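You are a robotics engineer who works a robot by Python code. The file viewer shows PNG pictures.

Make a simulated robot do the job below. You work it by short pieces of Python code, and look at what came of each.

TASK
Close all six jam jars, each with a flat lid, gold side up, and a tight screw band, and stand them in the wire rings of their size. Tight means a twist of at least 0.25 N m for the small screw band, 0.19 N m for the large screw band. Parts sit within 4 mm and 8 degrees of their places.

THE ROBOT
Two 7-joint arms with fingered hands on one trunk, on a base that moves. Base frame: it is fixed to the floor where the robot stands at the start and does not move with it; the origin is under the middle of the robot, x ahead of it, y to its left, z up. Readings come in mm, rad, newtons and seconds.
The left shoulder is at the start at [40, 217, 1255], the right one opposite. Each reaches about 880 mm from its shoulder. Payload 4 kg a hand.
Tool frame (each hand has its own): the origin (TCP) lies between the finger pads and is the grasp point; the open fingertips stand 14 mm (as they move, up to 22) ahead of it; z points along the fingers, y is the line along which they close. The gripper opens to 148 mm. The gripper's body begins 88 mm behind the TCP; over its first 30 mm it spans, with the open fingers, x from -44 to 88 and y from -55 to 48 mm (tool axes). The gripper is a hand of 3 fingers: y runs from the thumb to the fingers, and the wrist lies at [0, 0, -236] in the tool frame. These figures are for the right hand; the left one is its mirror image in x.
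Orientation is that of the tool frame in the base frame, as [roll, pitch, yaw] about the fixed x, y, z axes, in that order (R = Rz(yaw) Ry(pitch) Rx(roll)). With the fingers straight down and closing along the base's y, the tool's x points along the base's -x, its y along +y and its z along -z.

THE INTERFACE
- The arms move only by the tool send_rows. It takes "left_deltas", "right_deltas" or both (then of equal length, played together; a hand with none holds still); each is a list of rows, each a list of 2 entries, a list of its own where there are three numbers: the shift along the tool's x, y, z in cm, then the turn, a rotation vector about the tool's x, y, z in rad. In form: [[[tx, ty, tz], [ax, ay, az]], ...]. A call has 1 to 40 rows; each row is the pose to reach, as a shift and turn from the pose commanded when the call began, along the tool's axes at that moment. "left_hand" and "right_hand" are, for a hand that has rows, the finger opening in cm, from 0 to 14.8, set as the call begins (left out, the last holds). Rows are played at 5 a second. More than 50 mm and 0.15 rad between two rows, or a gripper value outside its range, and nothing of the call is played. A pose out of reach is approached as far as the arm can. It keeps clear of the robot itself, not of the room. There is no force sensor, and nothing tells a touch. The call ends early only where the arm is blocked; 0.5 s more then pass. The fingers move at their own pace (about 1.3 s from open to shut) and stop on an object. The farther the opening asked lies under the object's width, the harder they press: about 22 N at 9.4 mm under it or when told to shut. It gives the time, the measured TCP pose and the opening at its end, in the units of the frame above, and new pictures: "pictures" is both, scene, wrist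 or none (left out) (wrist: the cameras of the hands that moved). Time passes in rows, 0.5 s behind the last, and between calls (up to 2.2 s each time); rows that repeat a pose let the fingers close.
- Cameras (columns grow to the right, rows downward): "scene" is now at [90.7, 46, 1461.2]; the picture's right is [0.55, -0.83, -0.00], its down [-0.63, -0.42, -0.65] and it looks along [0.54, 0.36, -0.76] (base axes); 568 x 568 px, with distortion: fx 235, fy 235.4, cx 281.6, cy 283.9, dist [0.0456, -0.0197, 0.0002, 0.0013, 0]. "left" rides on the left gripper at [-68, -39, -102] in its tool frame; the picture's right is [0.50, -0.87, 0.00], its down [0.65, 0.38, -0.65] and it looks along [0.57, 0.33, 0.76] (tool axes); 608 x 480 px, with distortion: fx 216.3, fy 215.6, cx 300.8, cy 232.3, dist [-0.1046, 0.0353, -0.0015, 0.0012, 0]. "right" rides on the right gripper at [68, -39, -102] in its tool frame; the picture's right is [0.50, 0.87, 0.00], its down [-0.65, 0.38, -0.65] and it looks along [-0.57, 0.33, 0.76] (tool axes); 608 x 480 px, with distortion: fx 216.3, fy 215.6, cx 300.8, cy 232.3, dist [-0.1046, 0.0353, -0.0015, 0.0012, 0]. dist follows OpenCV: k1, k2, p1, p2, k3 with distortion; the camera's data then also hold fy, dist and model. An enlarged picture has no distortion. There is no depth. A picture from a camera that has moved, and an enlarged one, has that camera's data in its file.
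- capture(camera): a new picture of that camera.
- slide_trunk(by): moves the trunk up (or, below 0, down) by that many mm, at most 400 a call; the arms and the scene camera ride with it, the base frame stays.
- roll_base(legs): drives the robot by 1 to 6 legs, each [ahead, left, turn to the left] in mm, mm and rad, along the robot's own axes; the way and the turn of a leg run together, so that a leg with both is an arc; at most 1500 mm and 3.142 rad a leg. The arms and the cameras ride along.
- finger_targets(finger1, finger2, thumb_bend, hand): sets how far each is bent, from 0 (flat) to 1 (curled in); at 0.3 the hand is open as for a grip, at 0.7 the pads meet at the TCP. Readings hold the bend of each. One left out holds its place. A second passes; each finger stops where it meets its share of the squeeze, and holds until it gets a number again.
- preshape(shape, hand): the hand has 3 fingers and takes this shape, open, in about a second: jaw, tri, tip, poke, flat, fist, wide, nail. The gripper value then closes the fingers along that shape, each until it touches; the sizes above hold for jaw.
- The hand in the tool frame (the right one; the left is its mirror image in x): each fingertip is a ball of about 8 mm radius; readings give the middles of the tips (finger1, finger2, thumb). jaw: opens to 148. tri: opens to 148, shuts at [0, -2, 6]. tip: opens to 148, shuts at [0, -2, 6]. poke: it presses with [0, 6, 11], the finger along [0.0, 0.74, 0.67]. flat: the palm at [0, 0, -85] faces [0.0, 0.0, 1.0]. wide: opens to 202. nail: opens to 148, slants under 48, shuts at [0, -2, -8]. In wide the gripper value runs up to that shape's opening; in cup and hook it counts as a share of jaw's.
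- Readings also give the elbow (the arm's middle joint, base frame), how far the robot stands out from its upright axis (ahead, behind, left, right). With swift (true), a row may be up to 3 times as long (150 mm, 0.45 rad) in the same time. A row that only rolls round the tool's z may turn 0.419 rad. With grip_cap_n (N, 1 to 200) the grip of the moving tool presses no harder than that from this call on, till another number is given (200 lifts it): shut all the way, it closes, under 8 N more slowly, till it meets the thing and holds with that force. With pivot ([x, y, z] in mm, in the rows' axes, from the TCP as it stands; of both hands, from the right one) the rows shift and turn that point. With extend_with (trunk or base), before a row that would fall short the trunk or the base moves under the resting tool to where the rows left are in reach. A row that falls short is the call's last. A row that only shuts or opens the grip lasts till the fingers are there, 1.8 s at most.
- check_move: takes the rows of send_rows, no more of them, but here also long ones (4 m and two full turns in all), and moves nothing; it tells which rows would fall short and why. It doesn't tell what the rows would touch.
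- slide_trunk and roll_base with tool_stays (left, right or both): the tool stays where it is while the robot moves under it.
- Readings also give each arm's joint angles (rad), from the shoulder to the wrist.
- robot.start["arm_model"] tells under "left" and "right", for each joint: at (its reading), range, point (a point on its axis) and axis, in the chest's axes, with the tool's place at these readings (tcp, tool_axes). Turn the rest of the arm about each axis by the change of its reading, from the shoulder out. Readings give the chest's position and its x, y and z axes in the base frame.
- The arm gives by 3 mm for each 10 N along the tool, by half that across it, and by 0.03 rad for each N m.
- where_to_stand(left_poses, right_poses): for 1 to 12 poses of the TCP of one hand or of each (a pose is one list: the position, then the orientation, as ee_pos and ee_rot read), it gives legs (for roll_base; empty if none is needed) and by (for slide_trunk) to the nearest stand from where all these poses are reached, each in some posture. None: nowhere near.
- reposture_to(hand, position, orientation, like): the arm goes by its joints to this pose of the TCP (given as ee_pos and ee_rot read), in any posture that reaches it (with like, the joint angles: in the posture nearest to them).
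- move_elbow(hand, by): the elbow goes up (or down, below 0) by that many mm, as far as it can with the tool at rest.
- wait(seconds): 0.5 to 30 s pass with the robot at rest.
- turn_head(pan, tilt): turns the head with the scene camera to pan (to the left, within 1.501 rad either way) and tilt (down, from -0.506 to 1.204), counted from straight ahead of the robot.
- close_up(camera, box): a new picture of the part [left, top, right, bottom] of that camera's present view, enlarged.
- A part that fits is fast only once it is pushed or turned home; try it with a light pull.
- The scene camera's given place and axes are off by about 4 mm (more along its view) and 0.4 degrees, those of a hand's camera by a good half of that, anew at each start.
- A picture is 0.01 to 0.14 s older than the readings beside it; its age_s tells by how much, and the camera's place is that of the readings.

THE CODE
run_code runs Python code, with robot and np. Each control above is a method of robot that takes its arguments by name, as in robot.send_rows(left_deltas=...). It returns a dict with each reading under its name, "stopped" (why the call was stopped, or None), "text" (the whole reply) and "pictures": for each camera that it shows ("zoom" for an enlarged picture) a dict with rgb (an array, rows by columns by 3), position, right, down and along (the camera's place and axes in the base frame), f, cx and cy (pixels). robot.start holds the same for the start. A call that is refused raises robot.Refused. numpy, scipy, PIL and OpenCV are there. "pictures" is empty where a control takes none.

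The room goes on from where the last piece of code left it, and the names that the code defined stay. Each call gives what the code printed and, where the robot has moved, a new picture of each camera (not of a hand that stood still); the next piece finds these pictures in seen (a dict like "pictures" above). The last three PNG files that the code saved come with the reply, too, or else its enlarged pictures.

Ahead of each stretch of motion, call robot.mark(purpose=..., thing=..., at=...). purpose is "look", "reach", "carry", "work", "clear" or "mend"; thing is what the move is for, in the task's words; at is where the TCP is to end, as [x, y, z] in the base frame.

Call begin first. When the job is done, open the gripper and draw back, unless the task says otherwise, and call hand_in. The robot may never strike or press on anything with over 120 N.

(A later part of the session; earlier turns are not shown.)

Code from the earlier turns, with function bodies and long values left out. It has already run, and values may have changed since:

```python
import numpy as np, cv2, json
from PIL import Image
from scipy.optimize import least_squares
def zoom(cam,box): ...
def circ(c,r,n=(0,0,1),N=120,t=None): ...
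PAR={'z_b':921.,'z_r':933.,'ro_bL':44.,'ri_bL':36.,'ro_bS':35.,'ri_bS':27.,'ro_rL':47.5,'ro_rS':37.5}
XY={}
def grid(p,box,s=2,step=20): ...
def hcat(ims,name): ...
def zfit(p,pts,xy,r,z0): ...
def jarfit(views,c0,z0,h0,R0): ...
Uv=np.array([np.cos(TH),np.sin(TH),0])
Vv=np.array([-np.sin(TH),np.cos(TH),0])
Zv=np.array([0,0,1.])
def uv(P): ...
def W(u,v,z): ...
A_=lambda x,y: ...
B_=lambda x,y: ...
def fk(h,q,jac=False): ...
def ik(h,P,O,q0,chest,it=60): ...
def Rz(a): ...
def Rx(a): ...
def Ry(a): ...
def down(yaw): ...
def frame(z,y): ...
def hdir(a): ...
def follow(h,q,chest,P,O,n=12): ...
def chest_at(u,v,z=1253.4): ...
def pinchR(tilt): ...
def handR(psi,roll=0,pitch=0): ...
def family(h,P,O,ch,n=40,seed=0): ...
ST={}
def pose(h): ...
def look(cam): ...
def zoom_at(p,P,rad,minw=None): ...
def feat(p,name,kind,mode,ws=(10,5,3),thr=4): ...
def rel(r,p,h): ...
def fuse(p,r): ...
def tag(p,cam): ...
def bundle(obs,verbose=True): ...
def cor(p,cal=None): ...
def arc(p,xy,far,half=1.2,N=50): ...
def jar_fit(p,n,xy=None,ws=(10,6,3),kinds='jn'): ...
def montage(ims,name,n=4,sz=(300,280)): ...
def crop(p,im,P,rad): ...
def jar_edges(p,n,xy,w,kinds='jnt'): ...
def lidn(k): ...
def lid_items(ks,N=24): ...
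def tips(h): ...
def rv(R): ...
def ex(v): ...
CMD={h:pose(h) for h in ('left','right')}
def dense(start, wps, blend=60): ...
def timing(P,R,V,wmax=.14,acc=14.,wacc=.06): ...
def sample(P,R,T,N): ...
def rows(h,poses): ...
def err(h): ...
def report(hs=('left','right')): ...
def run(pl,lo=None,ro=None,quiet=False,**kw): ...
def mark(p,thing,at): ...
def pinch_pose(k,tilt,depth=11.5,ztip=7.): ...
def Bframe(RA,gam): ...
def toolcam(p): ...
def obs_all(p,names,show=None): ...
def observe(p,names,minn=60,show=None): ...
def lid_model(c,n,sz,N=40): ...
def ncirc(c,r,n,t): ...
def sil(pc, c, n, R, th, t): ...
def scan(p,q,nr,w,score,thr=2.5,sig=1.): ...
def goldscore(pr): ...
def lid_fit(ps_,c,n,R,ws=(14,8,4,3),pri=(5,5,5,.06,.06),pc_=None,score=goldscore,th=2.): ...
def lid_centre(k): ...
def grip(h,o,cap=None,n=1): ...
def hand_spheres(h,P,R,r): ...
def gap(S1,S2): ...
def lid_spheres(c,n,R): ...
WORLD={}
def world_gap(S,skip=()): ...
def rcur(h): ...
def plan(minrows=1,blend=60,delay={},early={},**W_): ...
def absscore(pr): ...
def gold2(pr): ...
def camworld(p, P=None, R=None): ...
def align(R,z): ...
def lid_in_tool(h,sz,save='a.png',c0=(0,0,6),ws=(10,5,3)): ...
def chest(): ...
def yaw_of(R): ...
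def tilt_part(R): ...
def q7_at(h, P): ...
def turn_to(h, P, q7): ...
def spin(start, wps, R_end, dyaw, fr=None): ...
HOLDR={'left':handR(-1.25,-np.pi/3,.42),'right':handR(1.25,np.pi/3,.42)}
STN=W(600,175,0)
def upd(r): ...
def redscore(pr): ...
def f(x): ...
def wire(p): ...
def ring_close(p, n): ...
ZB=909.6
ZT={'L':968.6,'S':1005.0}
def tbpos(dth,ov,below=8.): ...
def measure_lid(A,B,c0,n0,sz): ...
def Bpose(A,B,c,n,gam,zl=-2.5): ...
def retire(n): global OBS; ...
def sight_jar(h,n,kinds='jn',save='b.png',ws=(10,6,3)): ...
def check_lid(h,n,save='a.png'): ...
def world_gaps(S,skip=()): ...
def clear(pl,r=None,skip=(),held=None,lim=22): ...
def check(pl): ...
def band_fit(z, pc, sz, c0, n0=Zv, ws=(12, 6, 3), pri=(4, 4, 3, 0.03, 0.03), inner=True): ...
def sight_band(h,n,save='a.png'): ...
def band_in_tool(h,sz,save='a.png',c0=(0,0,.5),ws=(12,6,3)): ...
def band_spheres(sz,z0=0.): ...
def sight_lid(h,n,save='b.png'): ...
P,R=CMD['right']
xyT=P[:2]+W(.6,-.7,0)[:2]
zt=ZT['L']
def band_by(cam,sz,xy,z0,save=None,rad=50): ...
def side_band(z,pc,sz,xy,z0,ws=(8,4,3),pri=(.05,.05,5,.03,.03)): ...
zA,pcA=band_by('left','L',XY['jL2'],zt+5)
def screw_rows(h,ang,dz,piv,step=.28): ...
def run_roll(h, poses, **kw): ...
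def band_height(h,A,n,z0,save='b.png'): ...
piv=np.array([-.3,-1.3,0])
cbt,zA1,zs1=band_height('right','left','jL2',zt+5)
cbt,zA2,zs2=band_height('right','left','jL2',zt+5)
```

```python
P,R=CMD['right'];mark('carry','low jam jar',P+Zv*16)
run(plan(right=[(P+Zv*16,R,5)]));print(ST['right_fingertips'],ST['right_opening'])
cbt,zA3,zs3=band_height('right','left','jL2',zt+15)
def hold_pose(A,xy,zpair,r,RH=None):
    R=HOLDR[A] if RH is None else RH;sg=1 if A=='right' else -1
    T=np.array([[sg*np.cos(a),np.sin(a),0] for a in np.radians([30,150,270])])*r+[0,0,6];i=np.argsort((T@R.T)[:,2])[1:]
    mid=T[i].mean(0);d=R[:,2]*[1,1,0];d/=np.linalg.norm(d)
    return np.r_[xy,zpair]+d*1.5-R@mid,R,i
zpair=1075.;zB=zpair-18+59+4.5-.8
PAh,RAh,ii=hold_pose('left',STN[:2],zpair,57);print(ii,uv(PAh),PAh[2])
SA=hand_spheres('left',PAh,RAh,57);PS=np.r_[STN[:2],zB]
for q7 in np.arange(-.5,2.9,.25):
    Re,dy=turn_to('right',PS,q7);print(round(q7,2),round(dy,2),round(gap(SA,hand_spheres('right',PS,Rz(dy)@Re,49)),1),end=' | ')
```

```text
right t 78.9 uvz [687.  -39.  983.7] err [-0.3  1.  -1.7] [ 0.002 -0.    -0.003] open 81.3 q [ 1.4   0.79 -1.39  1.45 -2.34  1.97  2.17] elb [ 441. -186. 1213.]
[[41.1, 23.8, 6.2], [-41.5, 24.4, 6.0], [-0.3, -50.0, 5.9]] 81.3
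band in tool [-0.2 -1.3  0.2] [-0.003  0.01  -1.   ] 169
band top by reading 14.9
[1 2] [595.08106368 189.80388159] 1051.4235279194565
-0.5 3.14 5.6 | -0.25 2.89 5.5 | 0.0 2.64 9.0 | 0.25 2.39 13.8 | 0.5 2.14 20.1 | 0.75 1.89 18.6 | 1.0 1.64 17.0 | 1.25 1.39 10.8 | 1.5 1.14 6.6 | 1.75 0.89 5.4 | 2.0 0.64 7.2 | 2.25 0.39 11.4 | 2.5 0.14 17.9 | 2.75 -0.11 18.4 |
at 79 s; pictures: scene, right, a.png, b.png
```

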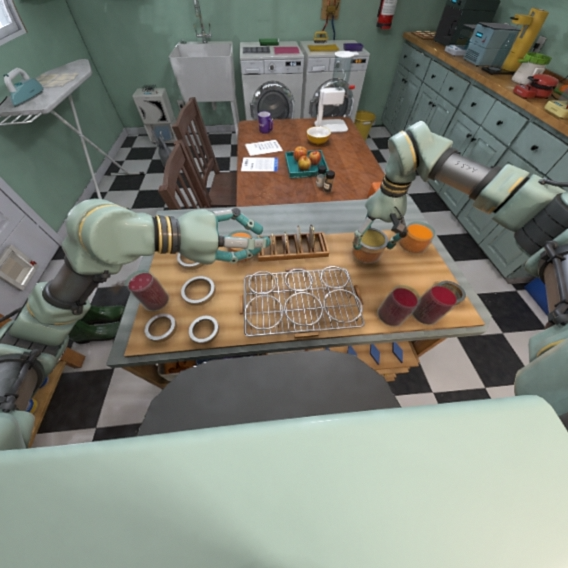

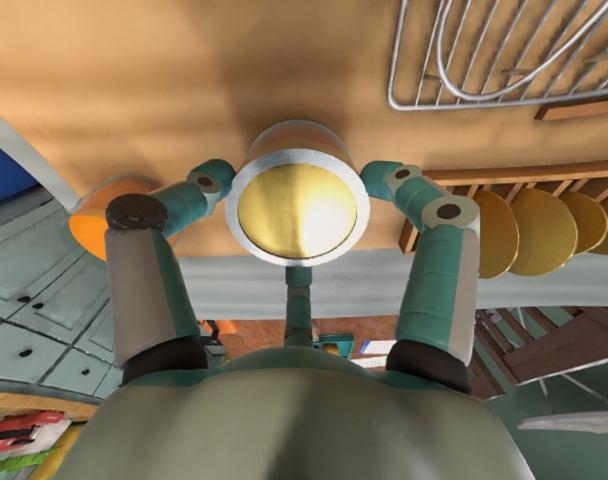

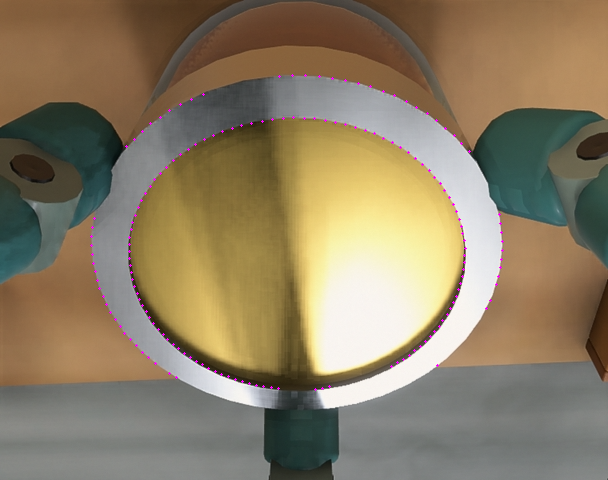

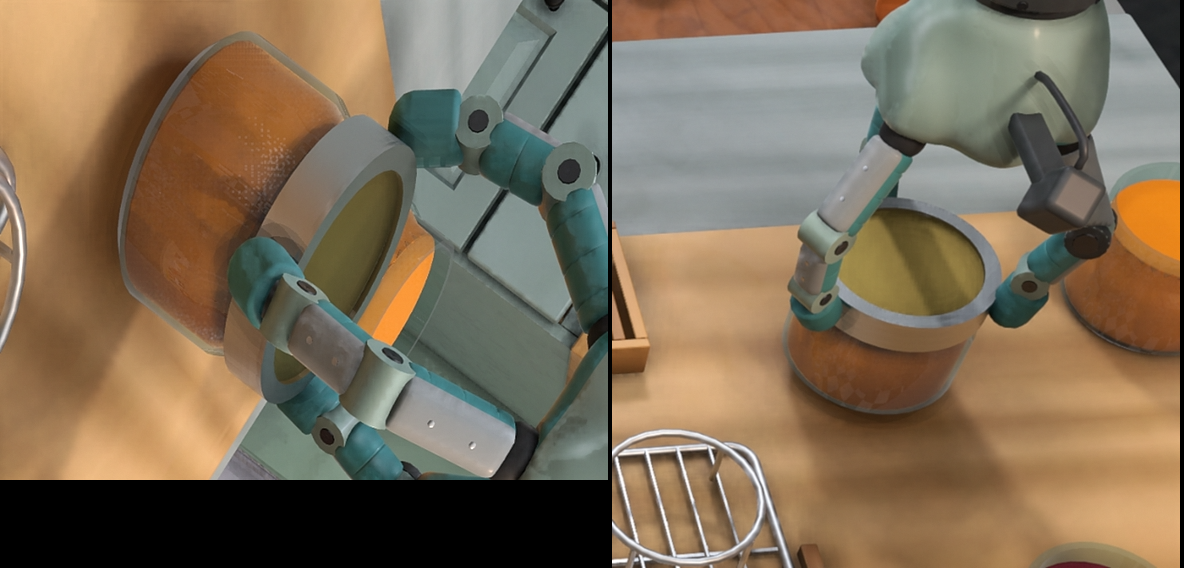

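```python
def jar_spheres(sz,z0):
    H=ZT[sz[0]]-ZB+4.3;r=42.7 if sz=='L' else 32.
    return np.vstack([np.c_[circ([0,0,z0+z],r-4,N=24),np.full(24,4.)] for z in np.linspace(4,H-4,5)]+[[[0,0,z0+H-15,15]]])
del WORLD['jL2']
P,R=CMD['right'];Re,dy=turn_to('right',PS,1.0);Rs=Rz(dy)@Re;PS2=PS-Rs@piv+Zv*1.5
PAh,RAh,ii=hold_pose('left',STN[:2],zpair,57)
pl=plan(right=spin(CMD['right'],[(P+Zv*85+W(-20,10,0),30),(PS2,35)],Re,dy),left=[(PAh-RAh[:,2]*50,RAh,25),(PAh,RAh,14)],delay={'left':10},early={'right':4},blend=40)
clear(pl,r={'left':70},held={'right':jar_spheres('L',0)})
if check(pl):
    mark('carry','low jam jar',PS2);run(pl,lo=124);print(ST['left_fingertips'],ST['right_fingertips'])
    cbt,nbt=band_in_tool('right','L',save=None)
    ps=look('scene');hcat([zoom('left',[130,60,470,330])['rgb'],zoom_at(ps,np.r_[STN[:2],1085],85)['rgb']],'a.png')
```

```text
N 19 hands (8.6, 18) near {'r:board': (17.3, 0)}
right t 83.7 uvz [ 598.2  177.8 1123. ] err [-0.5  2.4  1.8] [ 0.002 -0.     0.001] open 81.5 q [ 1.77  0.47 -1.5   1.78 -2.07  2.08  1.15] elb [ 498.  -85. 1325.]
left t 83.7 uvz [ 595.3  187.6 1051.5] err [ 0.3 -2.2  0.1] [-0.001 -0.001  0.   ] open 123.0 q [ 0.72  0.39 -0.81  2.08 -2.44  1.18  0.65] elb [ 408.  606. 1009.]
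[[-60.6, 35.3, 6.2], [59.9, 34.7, 6.2], [-0.2, -69.7, 5.0]] [[41.1, 23.8, 6.2], [-40.7, 24.3, 5.9], [-0.3, -50.0, 5.9]]
band in tool [-0.1 -1.4  0.4] [ 0.004 -0.001 -1.   ] 178
at 84 s; pictures: scene, right, left, a.png
```

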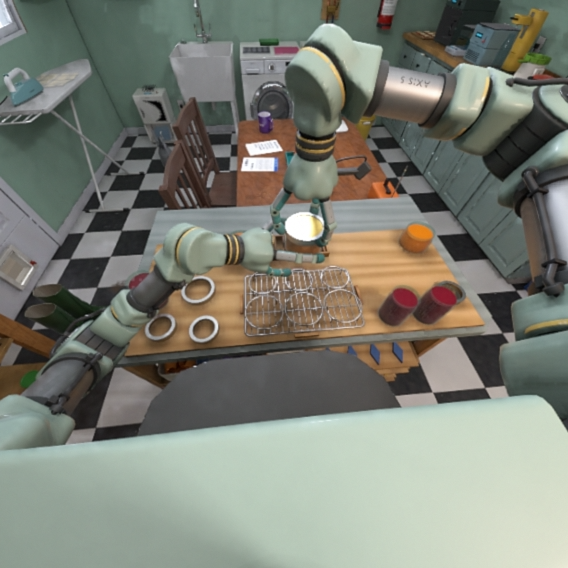

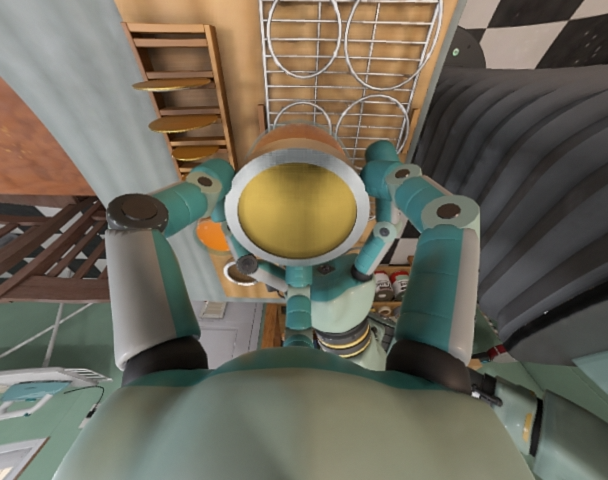

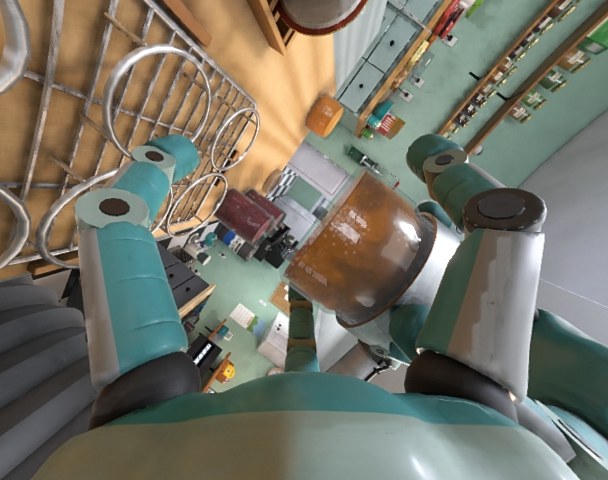

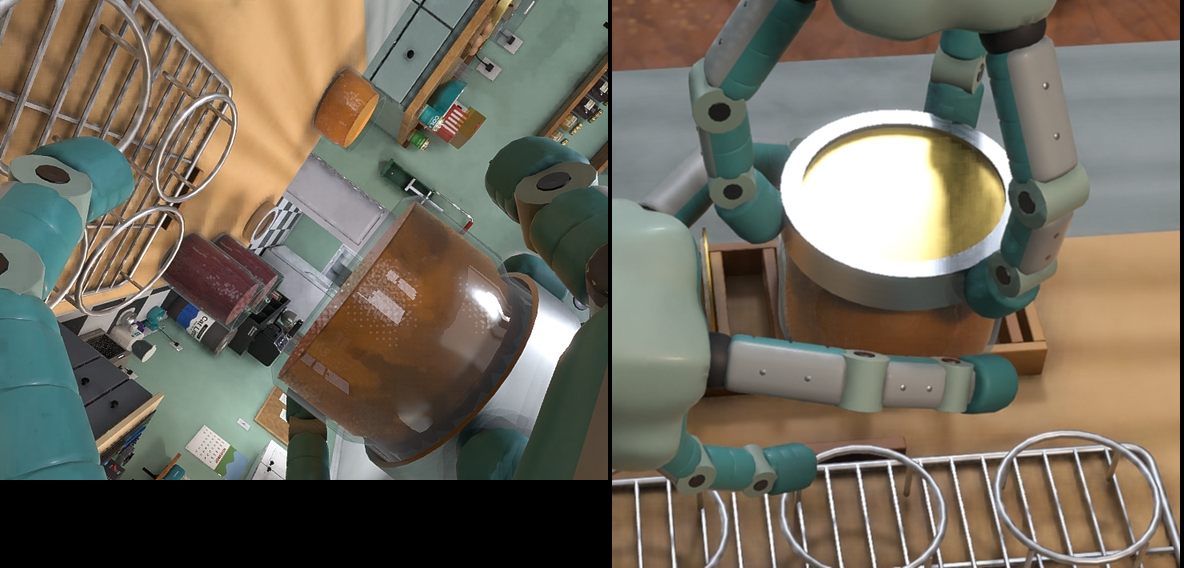

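```python
mark('work','low jam jar',CMD['left'][0])
grip('left',88,16);report();print(ST['right_fingertips'])
cbt,nbt=band_in_tool('right','L',save=None)
zH0=zoom('left',[250,130,480,330]);ps=look('scene');zS0=zoom_at(ps,np.r_[STN[:2],1085],85);hcat([zH0['rgb'],zS0['rgb']],'a.png')
```

```text
left t 85.4 open 84.6 [[-30.2, 18.4, 3.8], [43.6, 28.1, 6.3], [0.5, -57.6, 6.3]] [0.56, 0.46, 0.45]
left t 85.4 uvz [ 596.2  188.9 1051.8] err [ 1.1 -0.9  0.4] [-0.001  0.001 -0.002] open 84.6 q [ 0.72  0.39 -0.81  2.08 -2.44  1.19  0.65] elb [ 408.  606. 1009.]
right t 85.4 uvz [ 597.4  177.2 1121.7] err [-1.3  1.8  0.5] [ 0.006 -0.     0.001] open 81.5 q [ 1.76  0.47 -1.5   1.78 -2.07  2.07  1.15] elb [ 498.  -87. 1323.]
[[41.1, 23.8, 6.2], [-40.7, 24.3, 5.9], [-0.3, -50.0, 5.9]]
band in tool [ 0.3 -1.5  1.3] [ 0.039  0.009 -0.999] 175
at 85 s; pictures: scene, left, a.png
```

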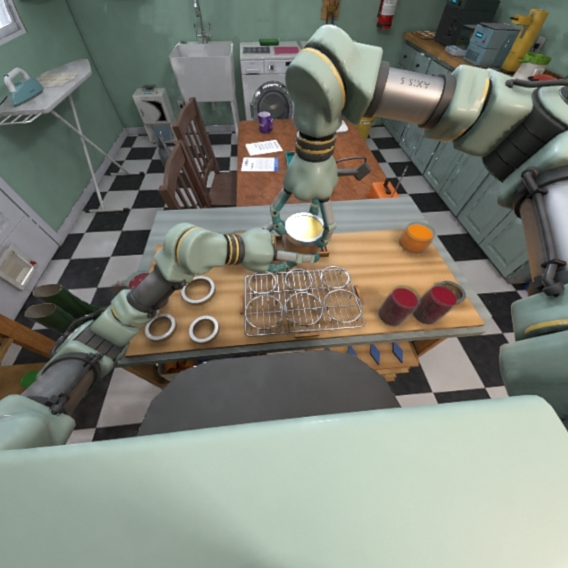

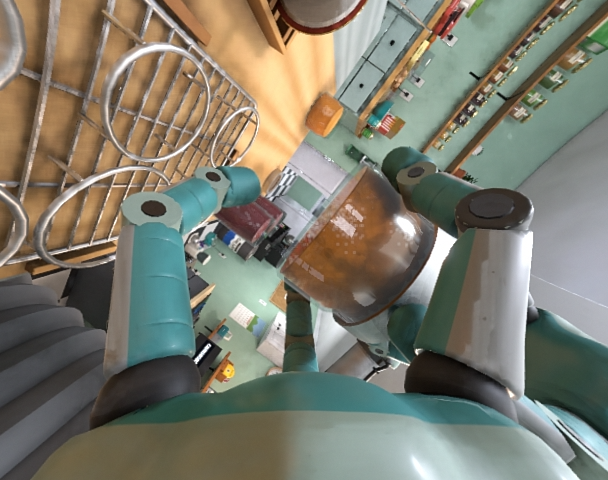

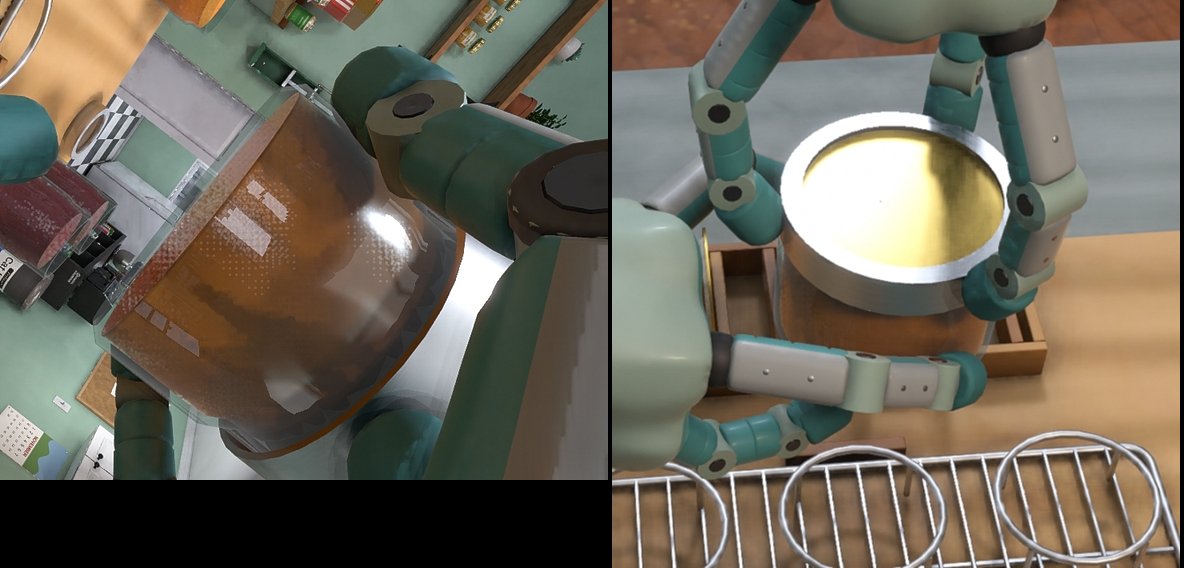

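```python
def twist(h,ang,c,n,step=.1):
    P,R=CMD[h];C=P+R@c;ax=-(R@n);N=int(np.ceil(abs(ang)/step))
    return {h:[(C+ex(ax*ang*k)@(P-C),ex(ax*ang*k)@R) for k in np.arange(1,N+1)/N]}
def gauge(B,A):
    T=np.array(ST[B+'_fingertips']);sg=1 if B=='right' else -1;az=np.radians([30,150,270]);t=np.c_[-sg*np.sin(az),np.cos(az)]*sg
    print('B yaw lag %.4f'%err(B)[1][2],'A yaw %.4f'%err(A)[1][2],'B tips tangential',(T[:,:2]*t).sum(1).round(1),'mean %.2f'%(T[:,:2]*t).sum(1).mean(),'A tips',ST[A+'_fingertips'])
gauge('right','left')
mark('work','large screw band',CMD['right'][0])
run(twist('right',.6,cbt,nbt));gauge('right','left')
cbt,nbt=band_in_tool('right','L',save=None)
zH1=zoom('left',[250,130,480,330]);ps=look('scene');zS1=zoom_at(ps,np.r_[STN[:2],1085],85);hcat([zH1['rgb'],zS1['rgb']],'a.png')
```

```text
B yaw lag 0.0015 A yaw -0.0022 B tips tangential [ 0.1 -0.7 -0.3] mean -0.31 A tips [[-30.2, 18.4, 3.8], [43.6, 28.1, 6.3], [0.5, -57.6, 6.3]]
right t 87.3 uvz [ 599.2  177.  1122. ] err [-0.3  1.1  0.8] [ 0.003  0.005 -0.001] open 81.3 q [ 1.71  0.47 -1.42  1.77 -2.13  2.15  1.7 ] elb [ 498.  -85. 1306.]
B yaw lag -0.0010 A yaw -0.0026 B tips tangential [ 0.1 -0.7 -0.3] mean -0.31 A tips [[-37.9, 21.8, 5.8], [44.9, 28.3, 6.3], [-0.1, -58.2, 6.0]]
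band in tool [ 0.2 -1.5  1.3] [ 0.036  0.002 -0.999] 167
at 87 s; pictures: scene, right, left, a.png
```

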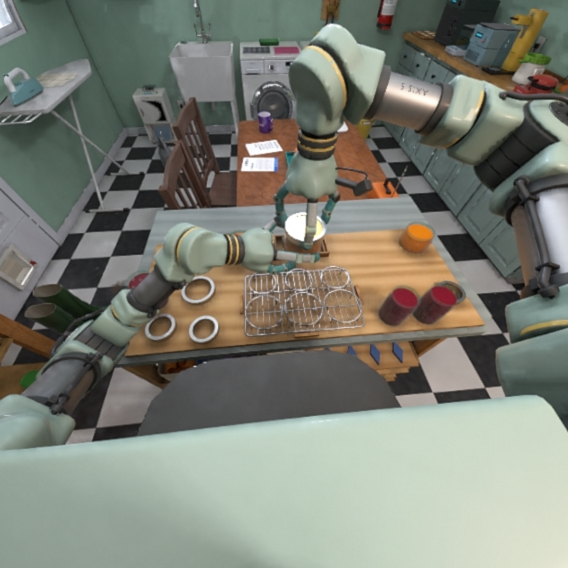

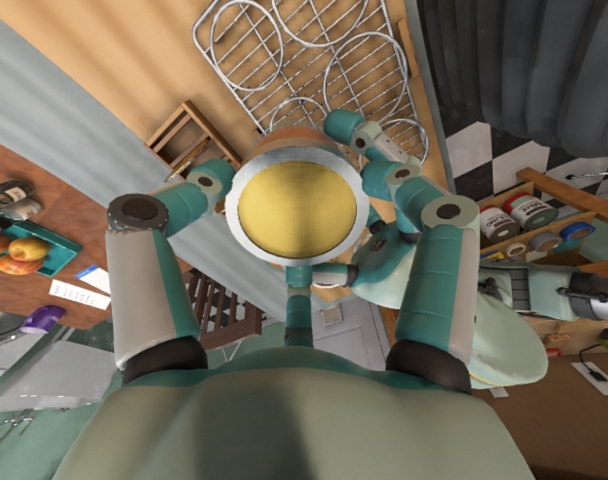

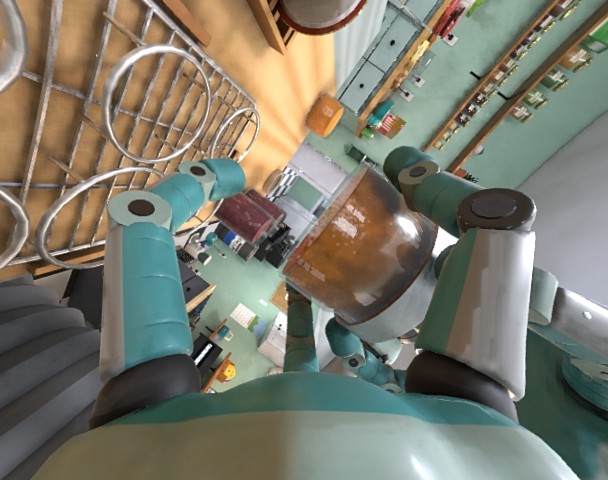

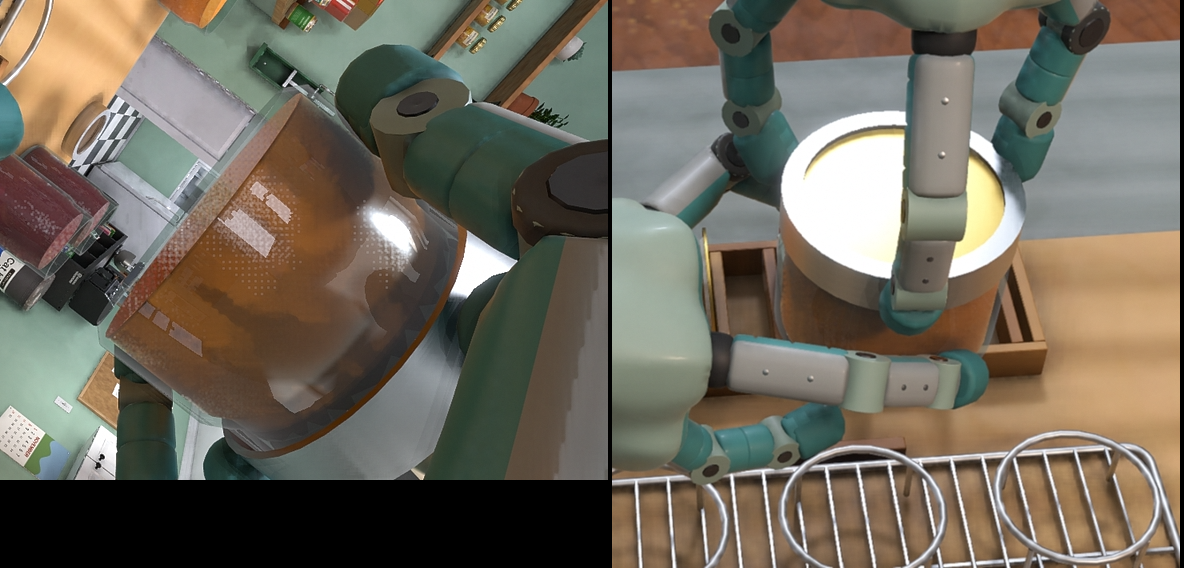

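```python
run(twist('right',.5,cbt,nbt));gauge('right','left');print(ST['right_fingertips'])
cbt,nbt=band_in_tool('right','L',save='b.png')
zH2=zoom('left',[250,130,480,330]);ps=look('scene');zS2=zoom_at(ps,np.r_[STN[:2],1085],85);hcat([zH2['rgb'],zS2['rgb']],'a.png')
```

```text
right t 88.9 uvz [ 599.5  177.1 1122.2] err [-0.7  1.3  0.9] [ 0.006 -0.002 -0.002] open 81.3 q [ 1.64  0.47 -1.32  1.78 -2.24  2.24  2.15] elb [ 505.  -84. 1289.]
B yaw lag -0.0016 A yaw -0.0030 B tips tangential [ 0.1 -0.7 -0.3] mean -0.31 A tips [[-37.9, 21.8, 5.8], [44.9, 28.3, 6.3], [-0.1, -58.2, 6.0]]
[[41.1, 23.8, 6.2], [-40.7, 24.3, 5.9], [-0.3, -50.0, 5.9]]
band in tool [ 0.4 -1.5  1.3] [ 0.029  0.005 -1.   ] 169
at 89 s; pictures: scene, right, b.png, a.png
```

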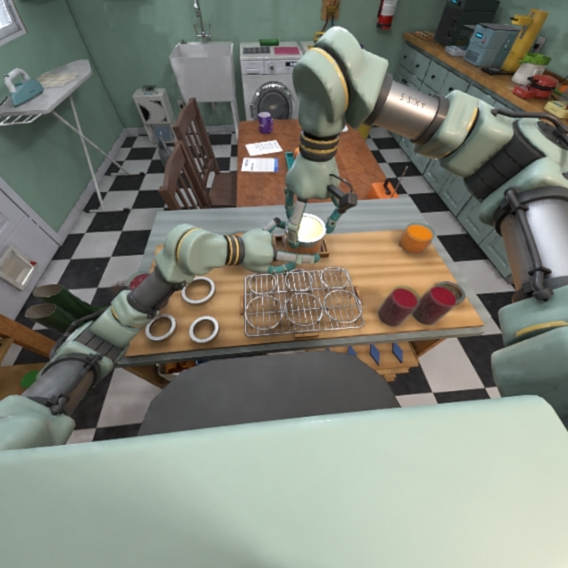

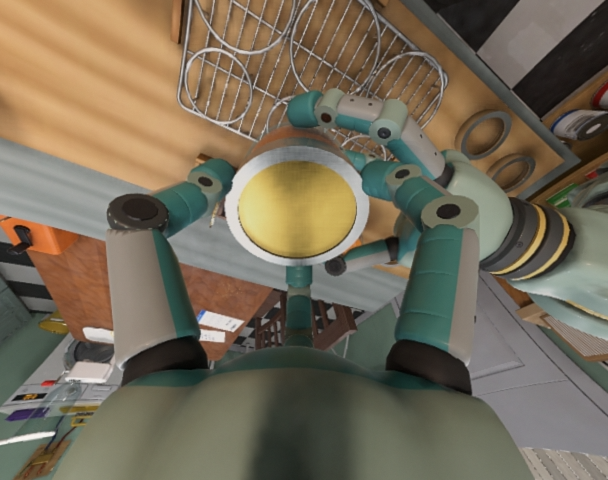

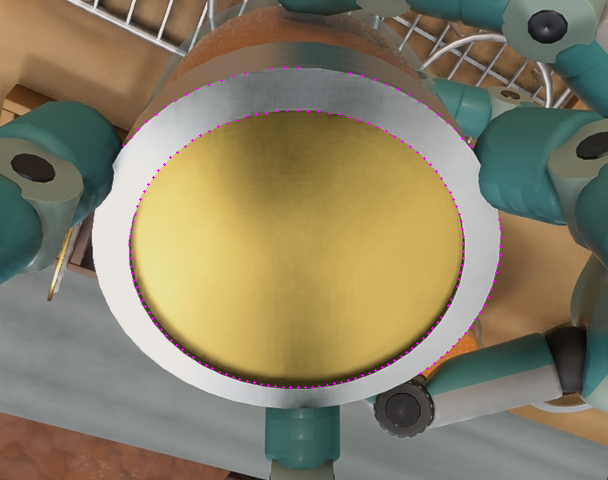

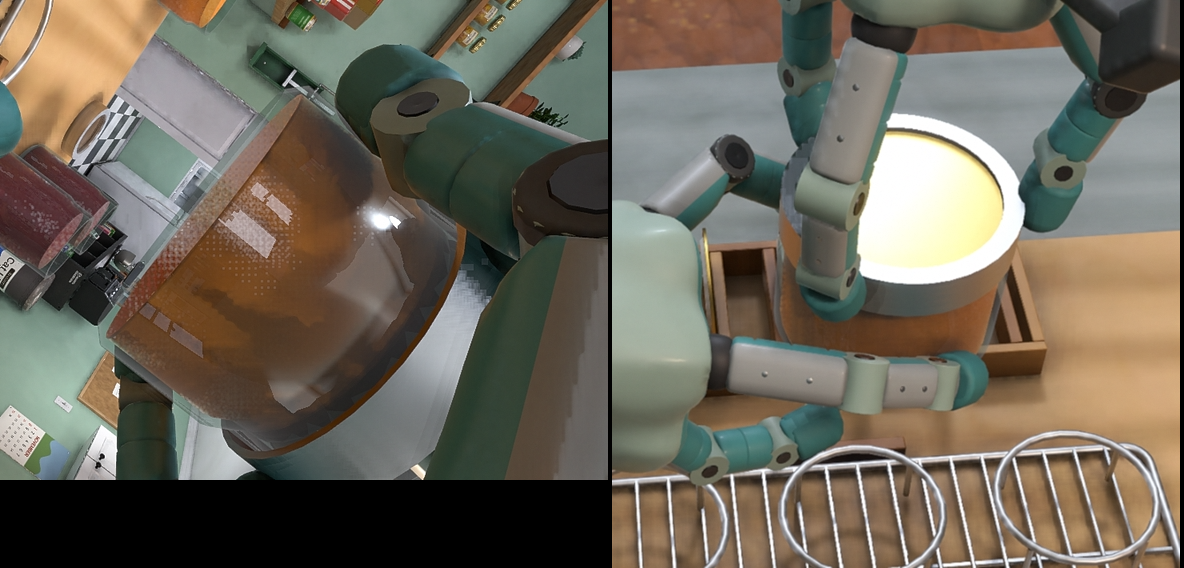

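```python
pl=twist('right',.6,cbt,nbt);print(check(pl));run(pl);gauge('right','left');print(ST['right_fingertips'])
cbt,nbt=band_in_tool('right','L',save='b.png')
zH3=zoom('left',[250,130,480,330]);ps=look('scene');zS3=zoom_at(ps,np.r_[STN[:2],1085],85);hcat([zH3['rgb'],zS3['rgb']],'a.png')
```

```text
True
right t 90.8 uvz [ 600.   176.8 1123.3] err [-1.   1.4  2.1] [ 0.006 -0.001  0.002] open 81.1 q [ 1.58  0.47 -1.23  1.78 -2.34  2.34  2.69] elb [ 509.  -86. 1270.]
B yaw lag 0.0017 A yaw -0.0074 B tips tangential [-1.  -0.9 -0.3] mean -0.73 A tips [[-37.9, 21.8, 5.8], [44.6, 28.8, 6.2], [-0.1, -58.2, 6.0]]
[[41.7, 22.9, 6.6], [-40.5, 24.4, 5.8], [-0.3, -50.0, 5.9]]
band in tool [ 0.7 -1.8  1.3] [ 0.025  0.011 -1.   ] 155
at 91 s; pictures: scene, right, b.png, a.png
```

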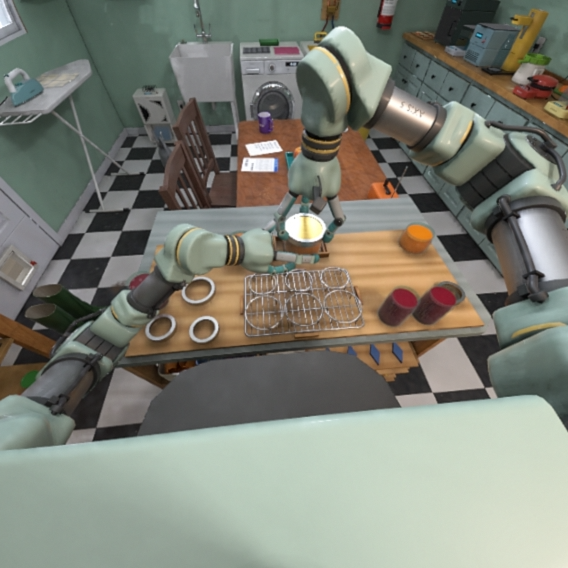

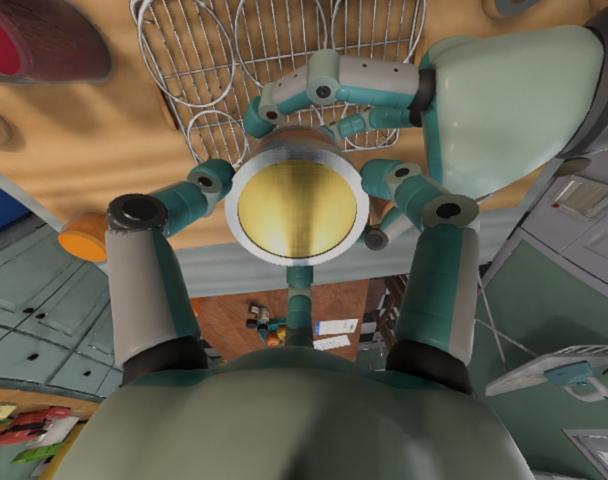

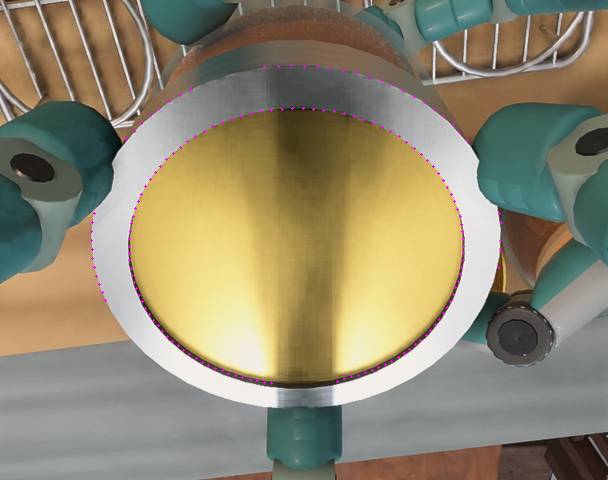

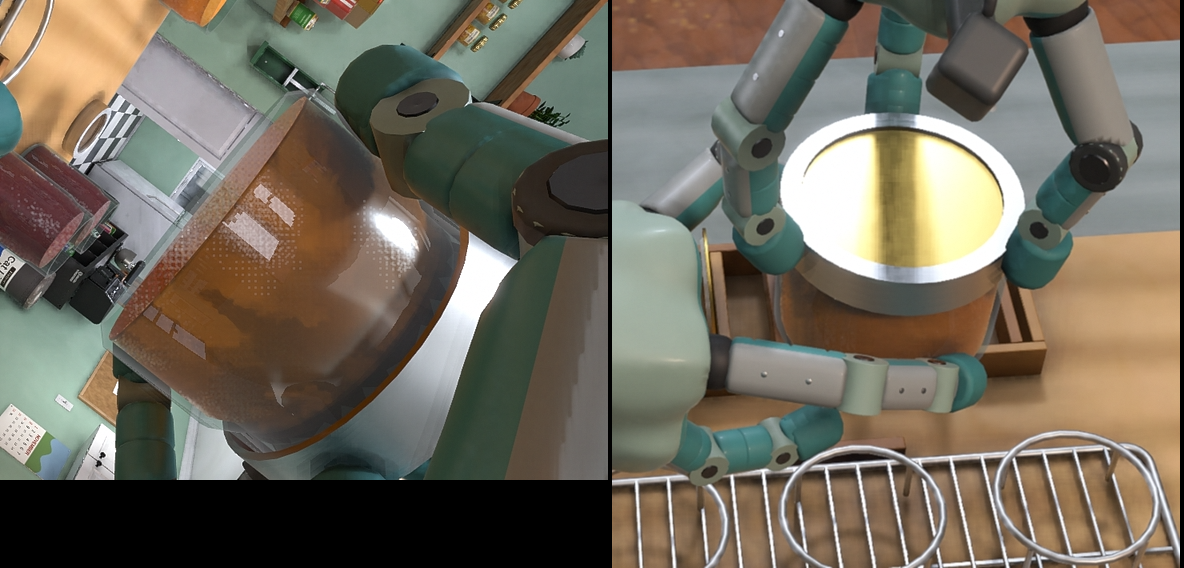

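```python
pl=twist('right',.25,cbt,nbt,.07);print(check(pl));run(pl);gauge('right','left');print(ST['right_fingertips'])
cbt,nbt=band_in_tool('right','L',save='b.png')
zH4=zoom('left',[250,130,480,330]);ps=look('scene');zS4=zoom_at(ps,np.r_[STN[:2],1085],85);hcat([zH4['rgb'],zS4['rgb']],'a.png')
```

```text
True
right t 92.3 uvz [ 600.9  174.6 1120.7] err [-0.3 -0.3 -0.5] [ 0.002 -0.001  0.004] open 81.1 q [ 1.55  0.46 -1.2   1.79 -2.4   2.38  2.9 ] elb [ 505.  -85. 1261.]
B yaw lag 0.0038 A yaw -0.0062 B tips tangential [-0.3  1.2 -0.3] mean 0.20 A tips [[-38.9, 22.8, 7.0], [44.6, 28.8, 6.2], [-0.1, -58.2, 6.0]]
[[41.0, 23.3, 6.4], [-42.1, 22.9, 5.8], [-0.3, -50.0, 5.9]]
band in tool [ 0.4 -1.8  1.4] [ 0.042  0.016 -0.999] 163
at 92 s; pictures: scene, right, b.png, a.png
```

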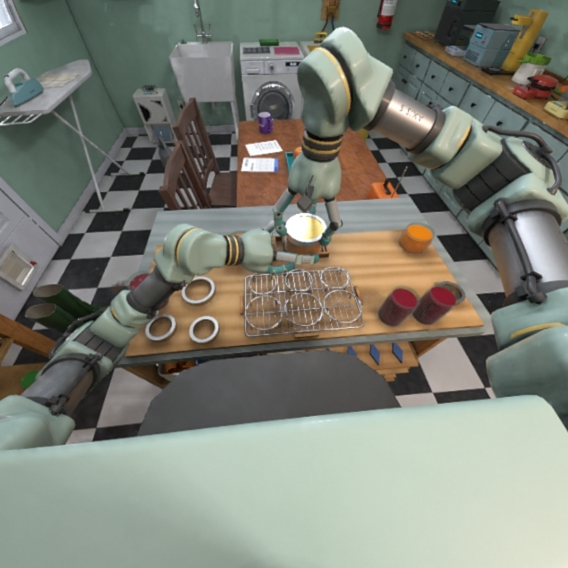

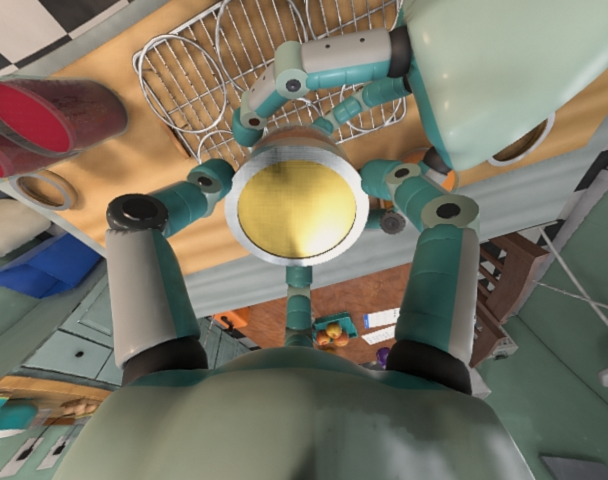

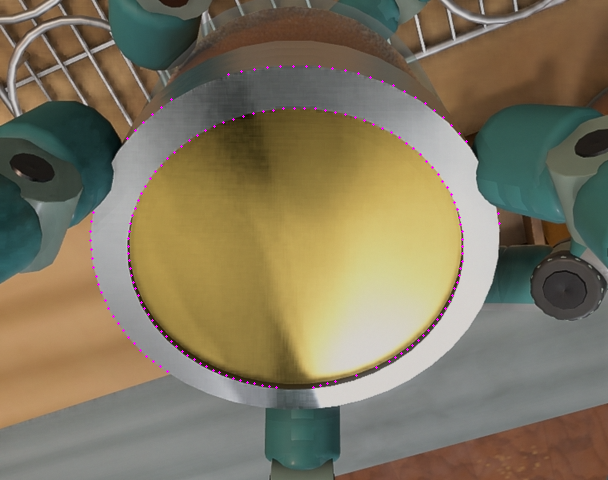

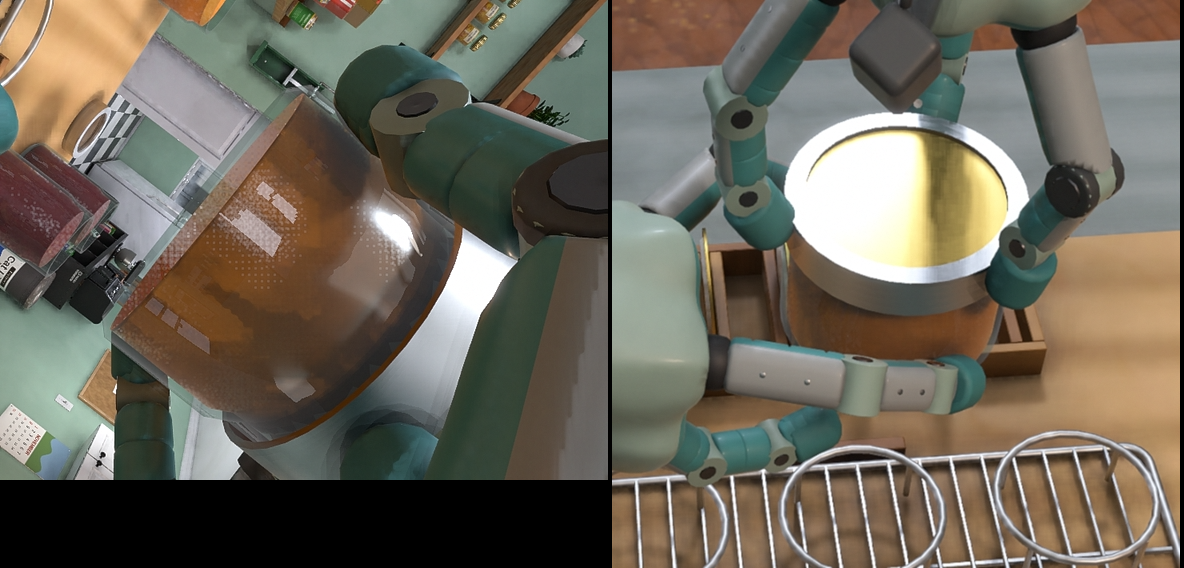

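```python
print(ST['left_opening'],ST['left_bend'])
r=upd(robot.finger_targets(finger2=.48,thumb_bend=.48,hand='left'));print(ST['left_opening'],ST['left_bend']);gauge('right','left');report()
cbt,nbt=band_in_tool('right','L',save='b.png')
zH5=zoom('left',[250,130,480,330]);ps=look('scene');zS5=zoom_at(ps,np.r_[STN[:2],1085],85);hcat([zH5['rgb'],zS5['rgb']],'a.png')
```

```text
88.4 [0.5, 0.46, 0.45]
66.7 [0.51, 0.43, 0.47]
B yaw lag 0.0062 A yaw -0.0055 B tips tangential [-1.3  1.4  0.2] mean 0.09 A tips [[-37.5, 22.8, 6.3], [48.2, 31.9, 5.9], [0.7, -50.2, 5.6]]
left t 93.2 uvz [ 595.7  189.6 1051.2] err [ 0.6 -0.2 -0.2] [ 0.    -0.005 -0.005] open 66.7 q [ 0.72  0.39 -0.81  2.08 -2.43  1.18  0.64] elb [ 407.  608. 1011.]
right t 93.2 uvz [ 601.2  174.7 1122.8] err [ 0.  -0.2  1.6] [-0.002  0.007  0.006] open 81.1 q [ 1.56  0.46 -1.21  1.78 -2.39  2.39  2.9 ] elb [ 506.  -85. 1263.]
band in tool [ 0.9 -2.6  2.2] [ 0.031  0.049 -0.998] 160
at 93 s; pictures: scene, left, b.png, a.png
```

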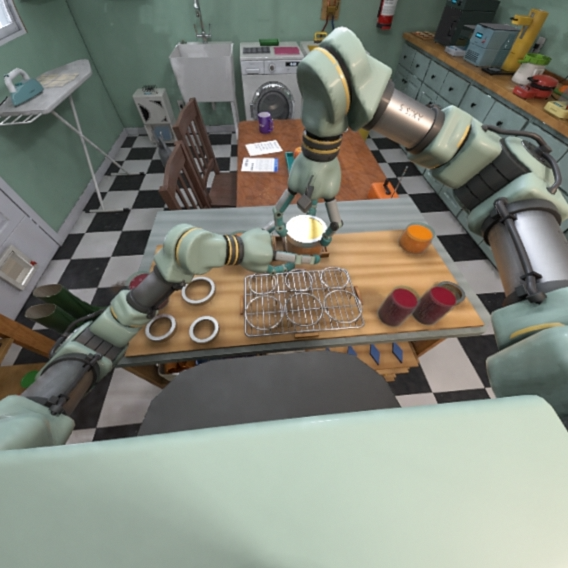

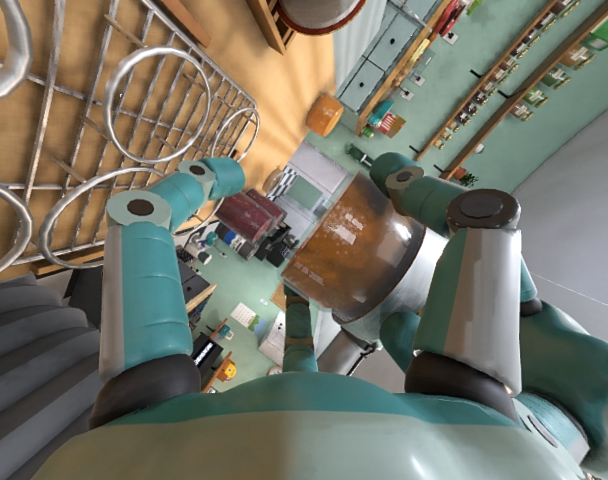

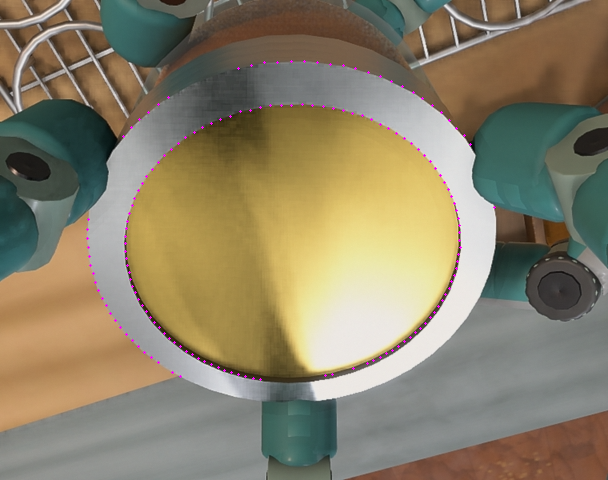

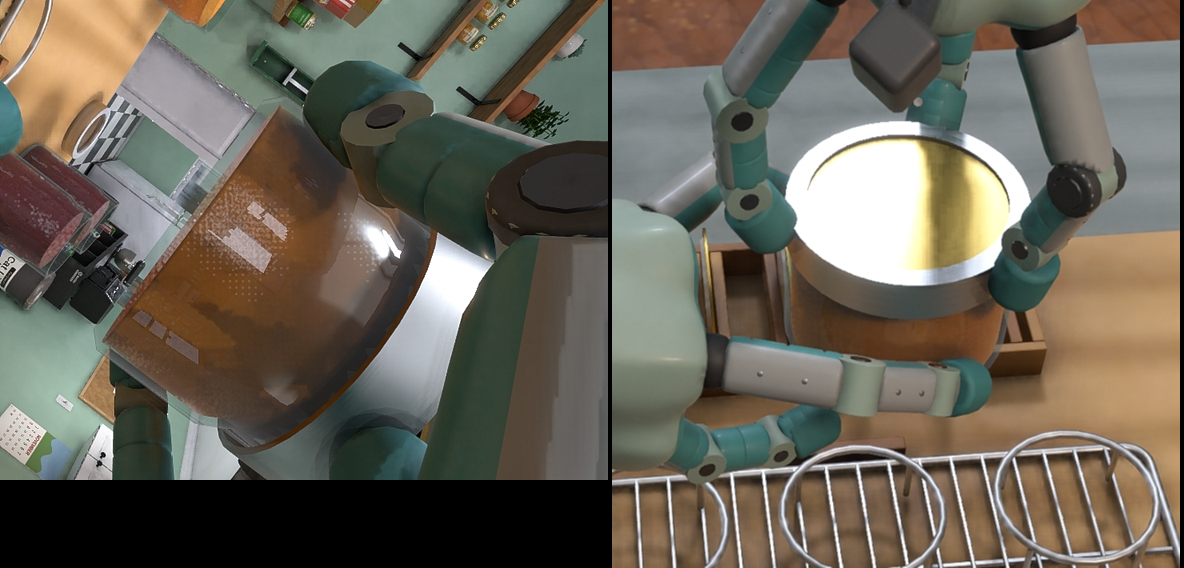

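```python
P,R=CMD['right'];C=P+R@cbt;ax=-(R@nbt)
SA=hand_spheres('left',*pose('left'),rcur('left'))
for back in (0,.2,.4,.6,.8,1.,1.3,1.6):
    Rn=ex(-ax*back)@align(R,ax);Pn=C-Rn@[0,0,-2.2];print(back,round(gap(SA,hand_spheres('right',Pn,Rn,54)),1),end=' | ')
Rn=ex(-ax*.7)@align(R,ax);Pn=C-Rn@[0,0,-2.2]
pl=plan(right=[(Pn,Rn)],delay={'right':2});print(check(pl))
```

```text
0 16.2 | 0.2 15.2 | 0.4 14.1 | 0.6 8.1 | 0.8 3.5 | 1.0 0.4 | 1.3 0.4 | 1.6 5.0 | True
at 93 s; pictures: scene
```

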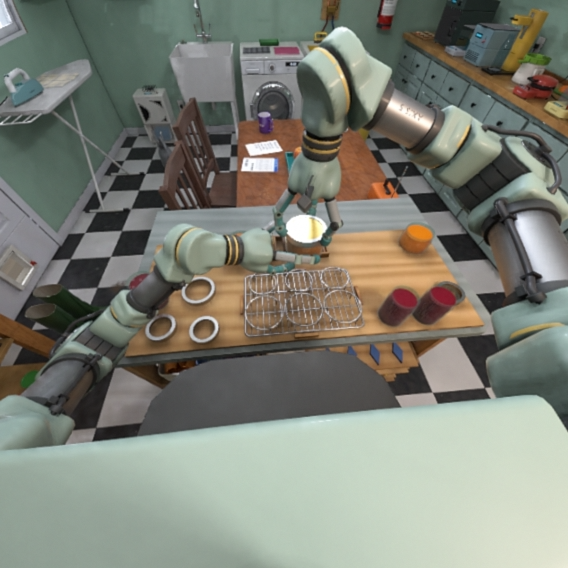

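```python
mark('work','large screw band',Pn)
grip('right',93);gauge('right','left');cbt,nbt=band_in_tool('right','L',save='b.png',c0=cbt)
P,R=CMD['right'];C=P+R@cbt;ax=-(R@nbt);print('jar axis',ax.round(3))
if abs(cbt[2]-2.2)<3 and -nbt[2]>.99:
    Rn=ex(-ax*.6)@align(R,ax);Pn=C-Rn@[0,0,-2.2]
    run(plan(right=[(Pn,Rn)]));gauge('right','left');base=(err('right')[1][2],err('left')[1][2])
    cbt,nbt=band_in_tool('right','L',save='b.png',c0=(0,0,-2.2))
    grip('right',0,12);gauge('right','left');cbt,nbt=band_in_tool('right','L',save='b.png',c0=(0,0,-2.2))
zH5=zoom('left',[250,130,480,330]);ps=look('scene');zS5=zoom_at(ps,np.r_[STN[:2],1085],85);hcat([zH5['rgb'],zS5['rgb']],'a.png')
```

```text
right t 94.3 open 92.5 [[47.9, 27.7, 6.0], [-47.4, 27.0, 5.9], [0.1, -55.0, 5.2]] [0.45, 0.45, 0.45]
B yaw lag 0.0009 A yaw 0.0008 B tips tangential [0.  0.3 0.1] mean 0.15 A tips [[-37.5, 22.8, 6.3], [50.6, 33.7, 5.5], [-0.1, -47.0, 5.8]]
band in tool [ 8.2 -2.2  6. ] [ 0.19   0.148 -0.971] 187
jar axis [ 0.062 -0.176 -0.982]
at 94 s; pictures: scene, right, b.png, a.png
```

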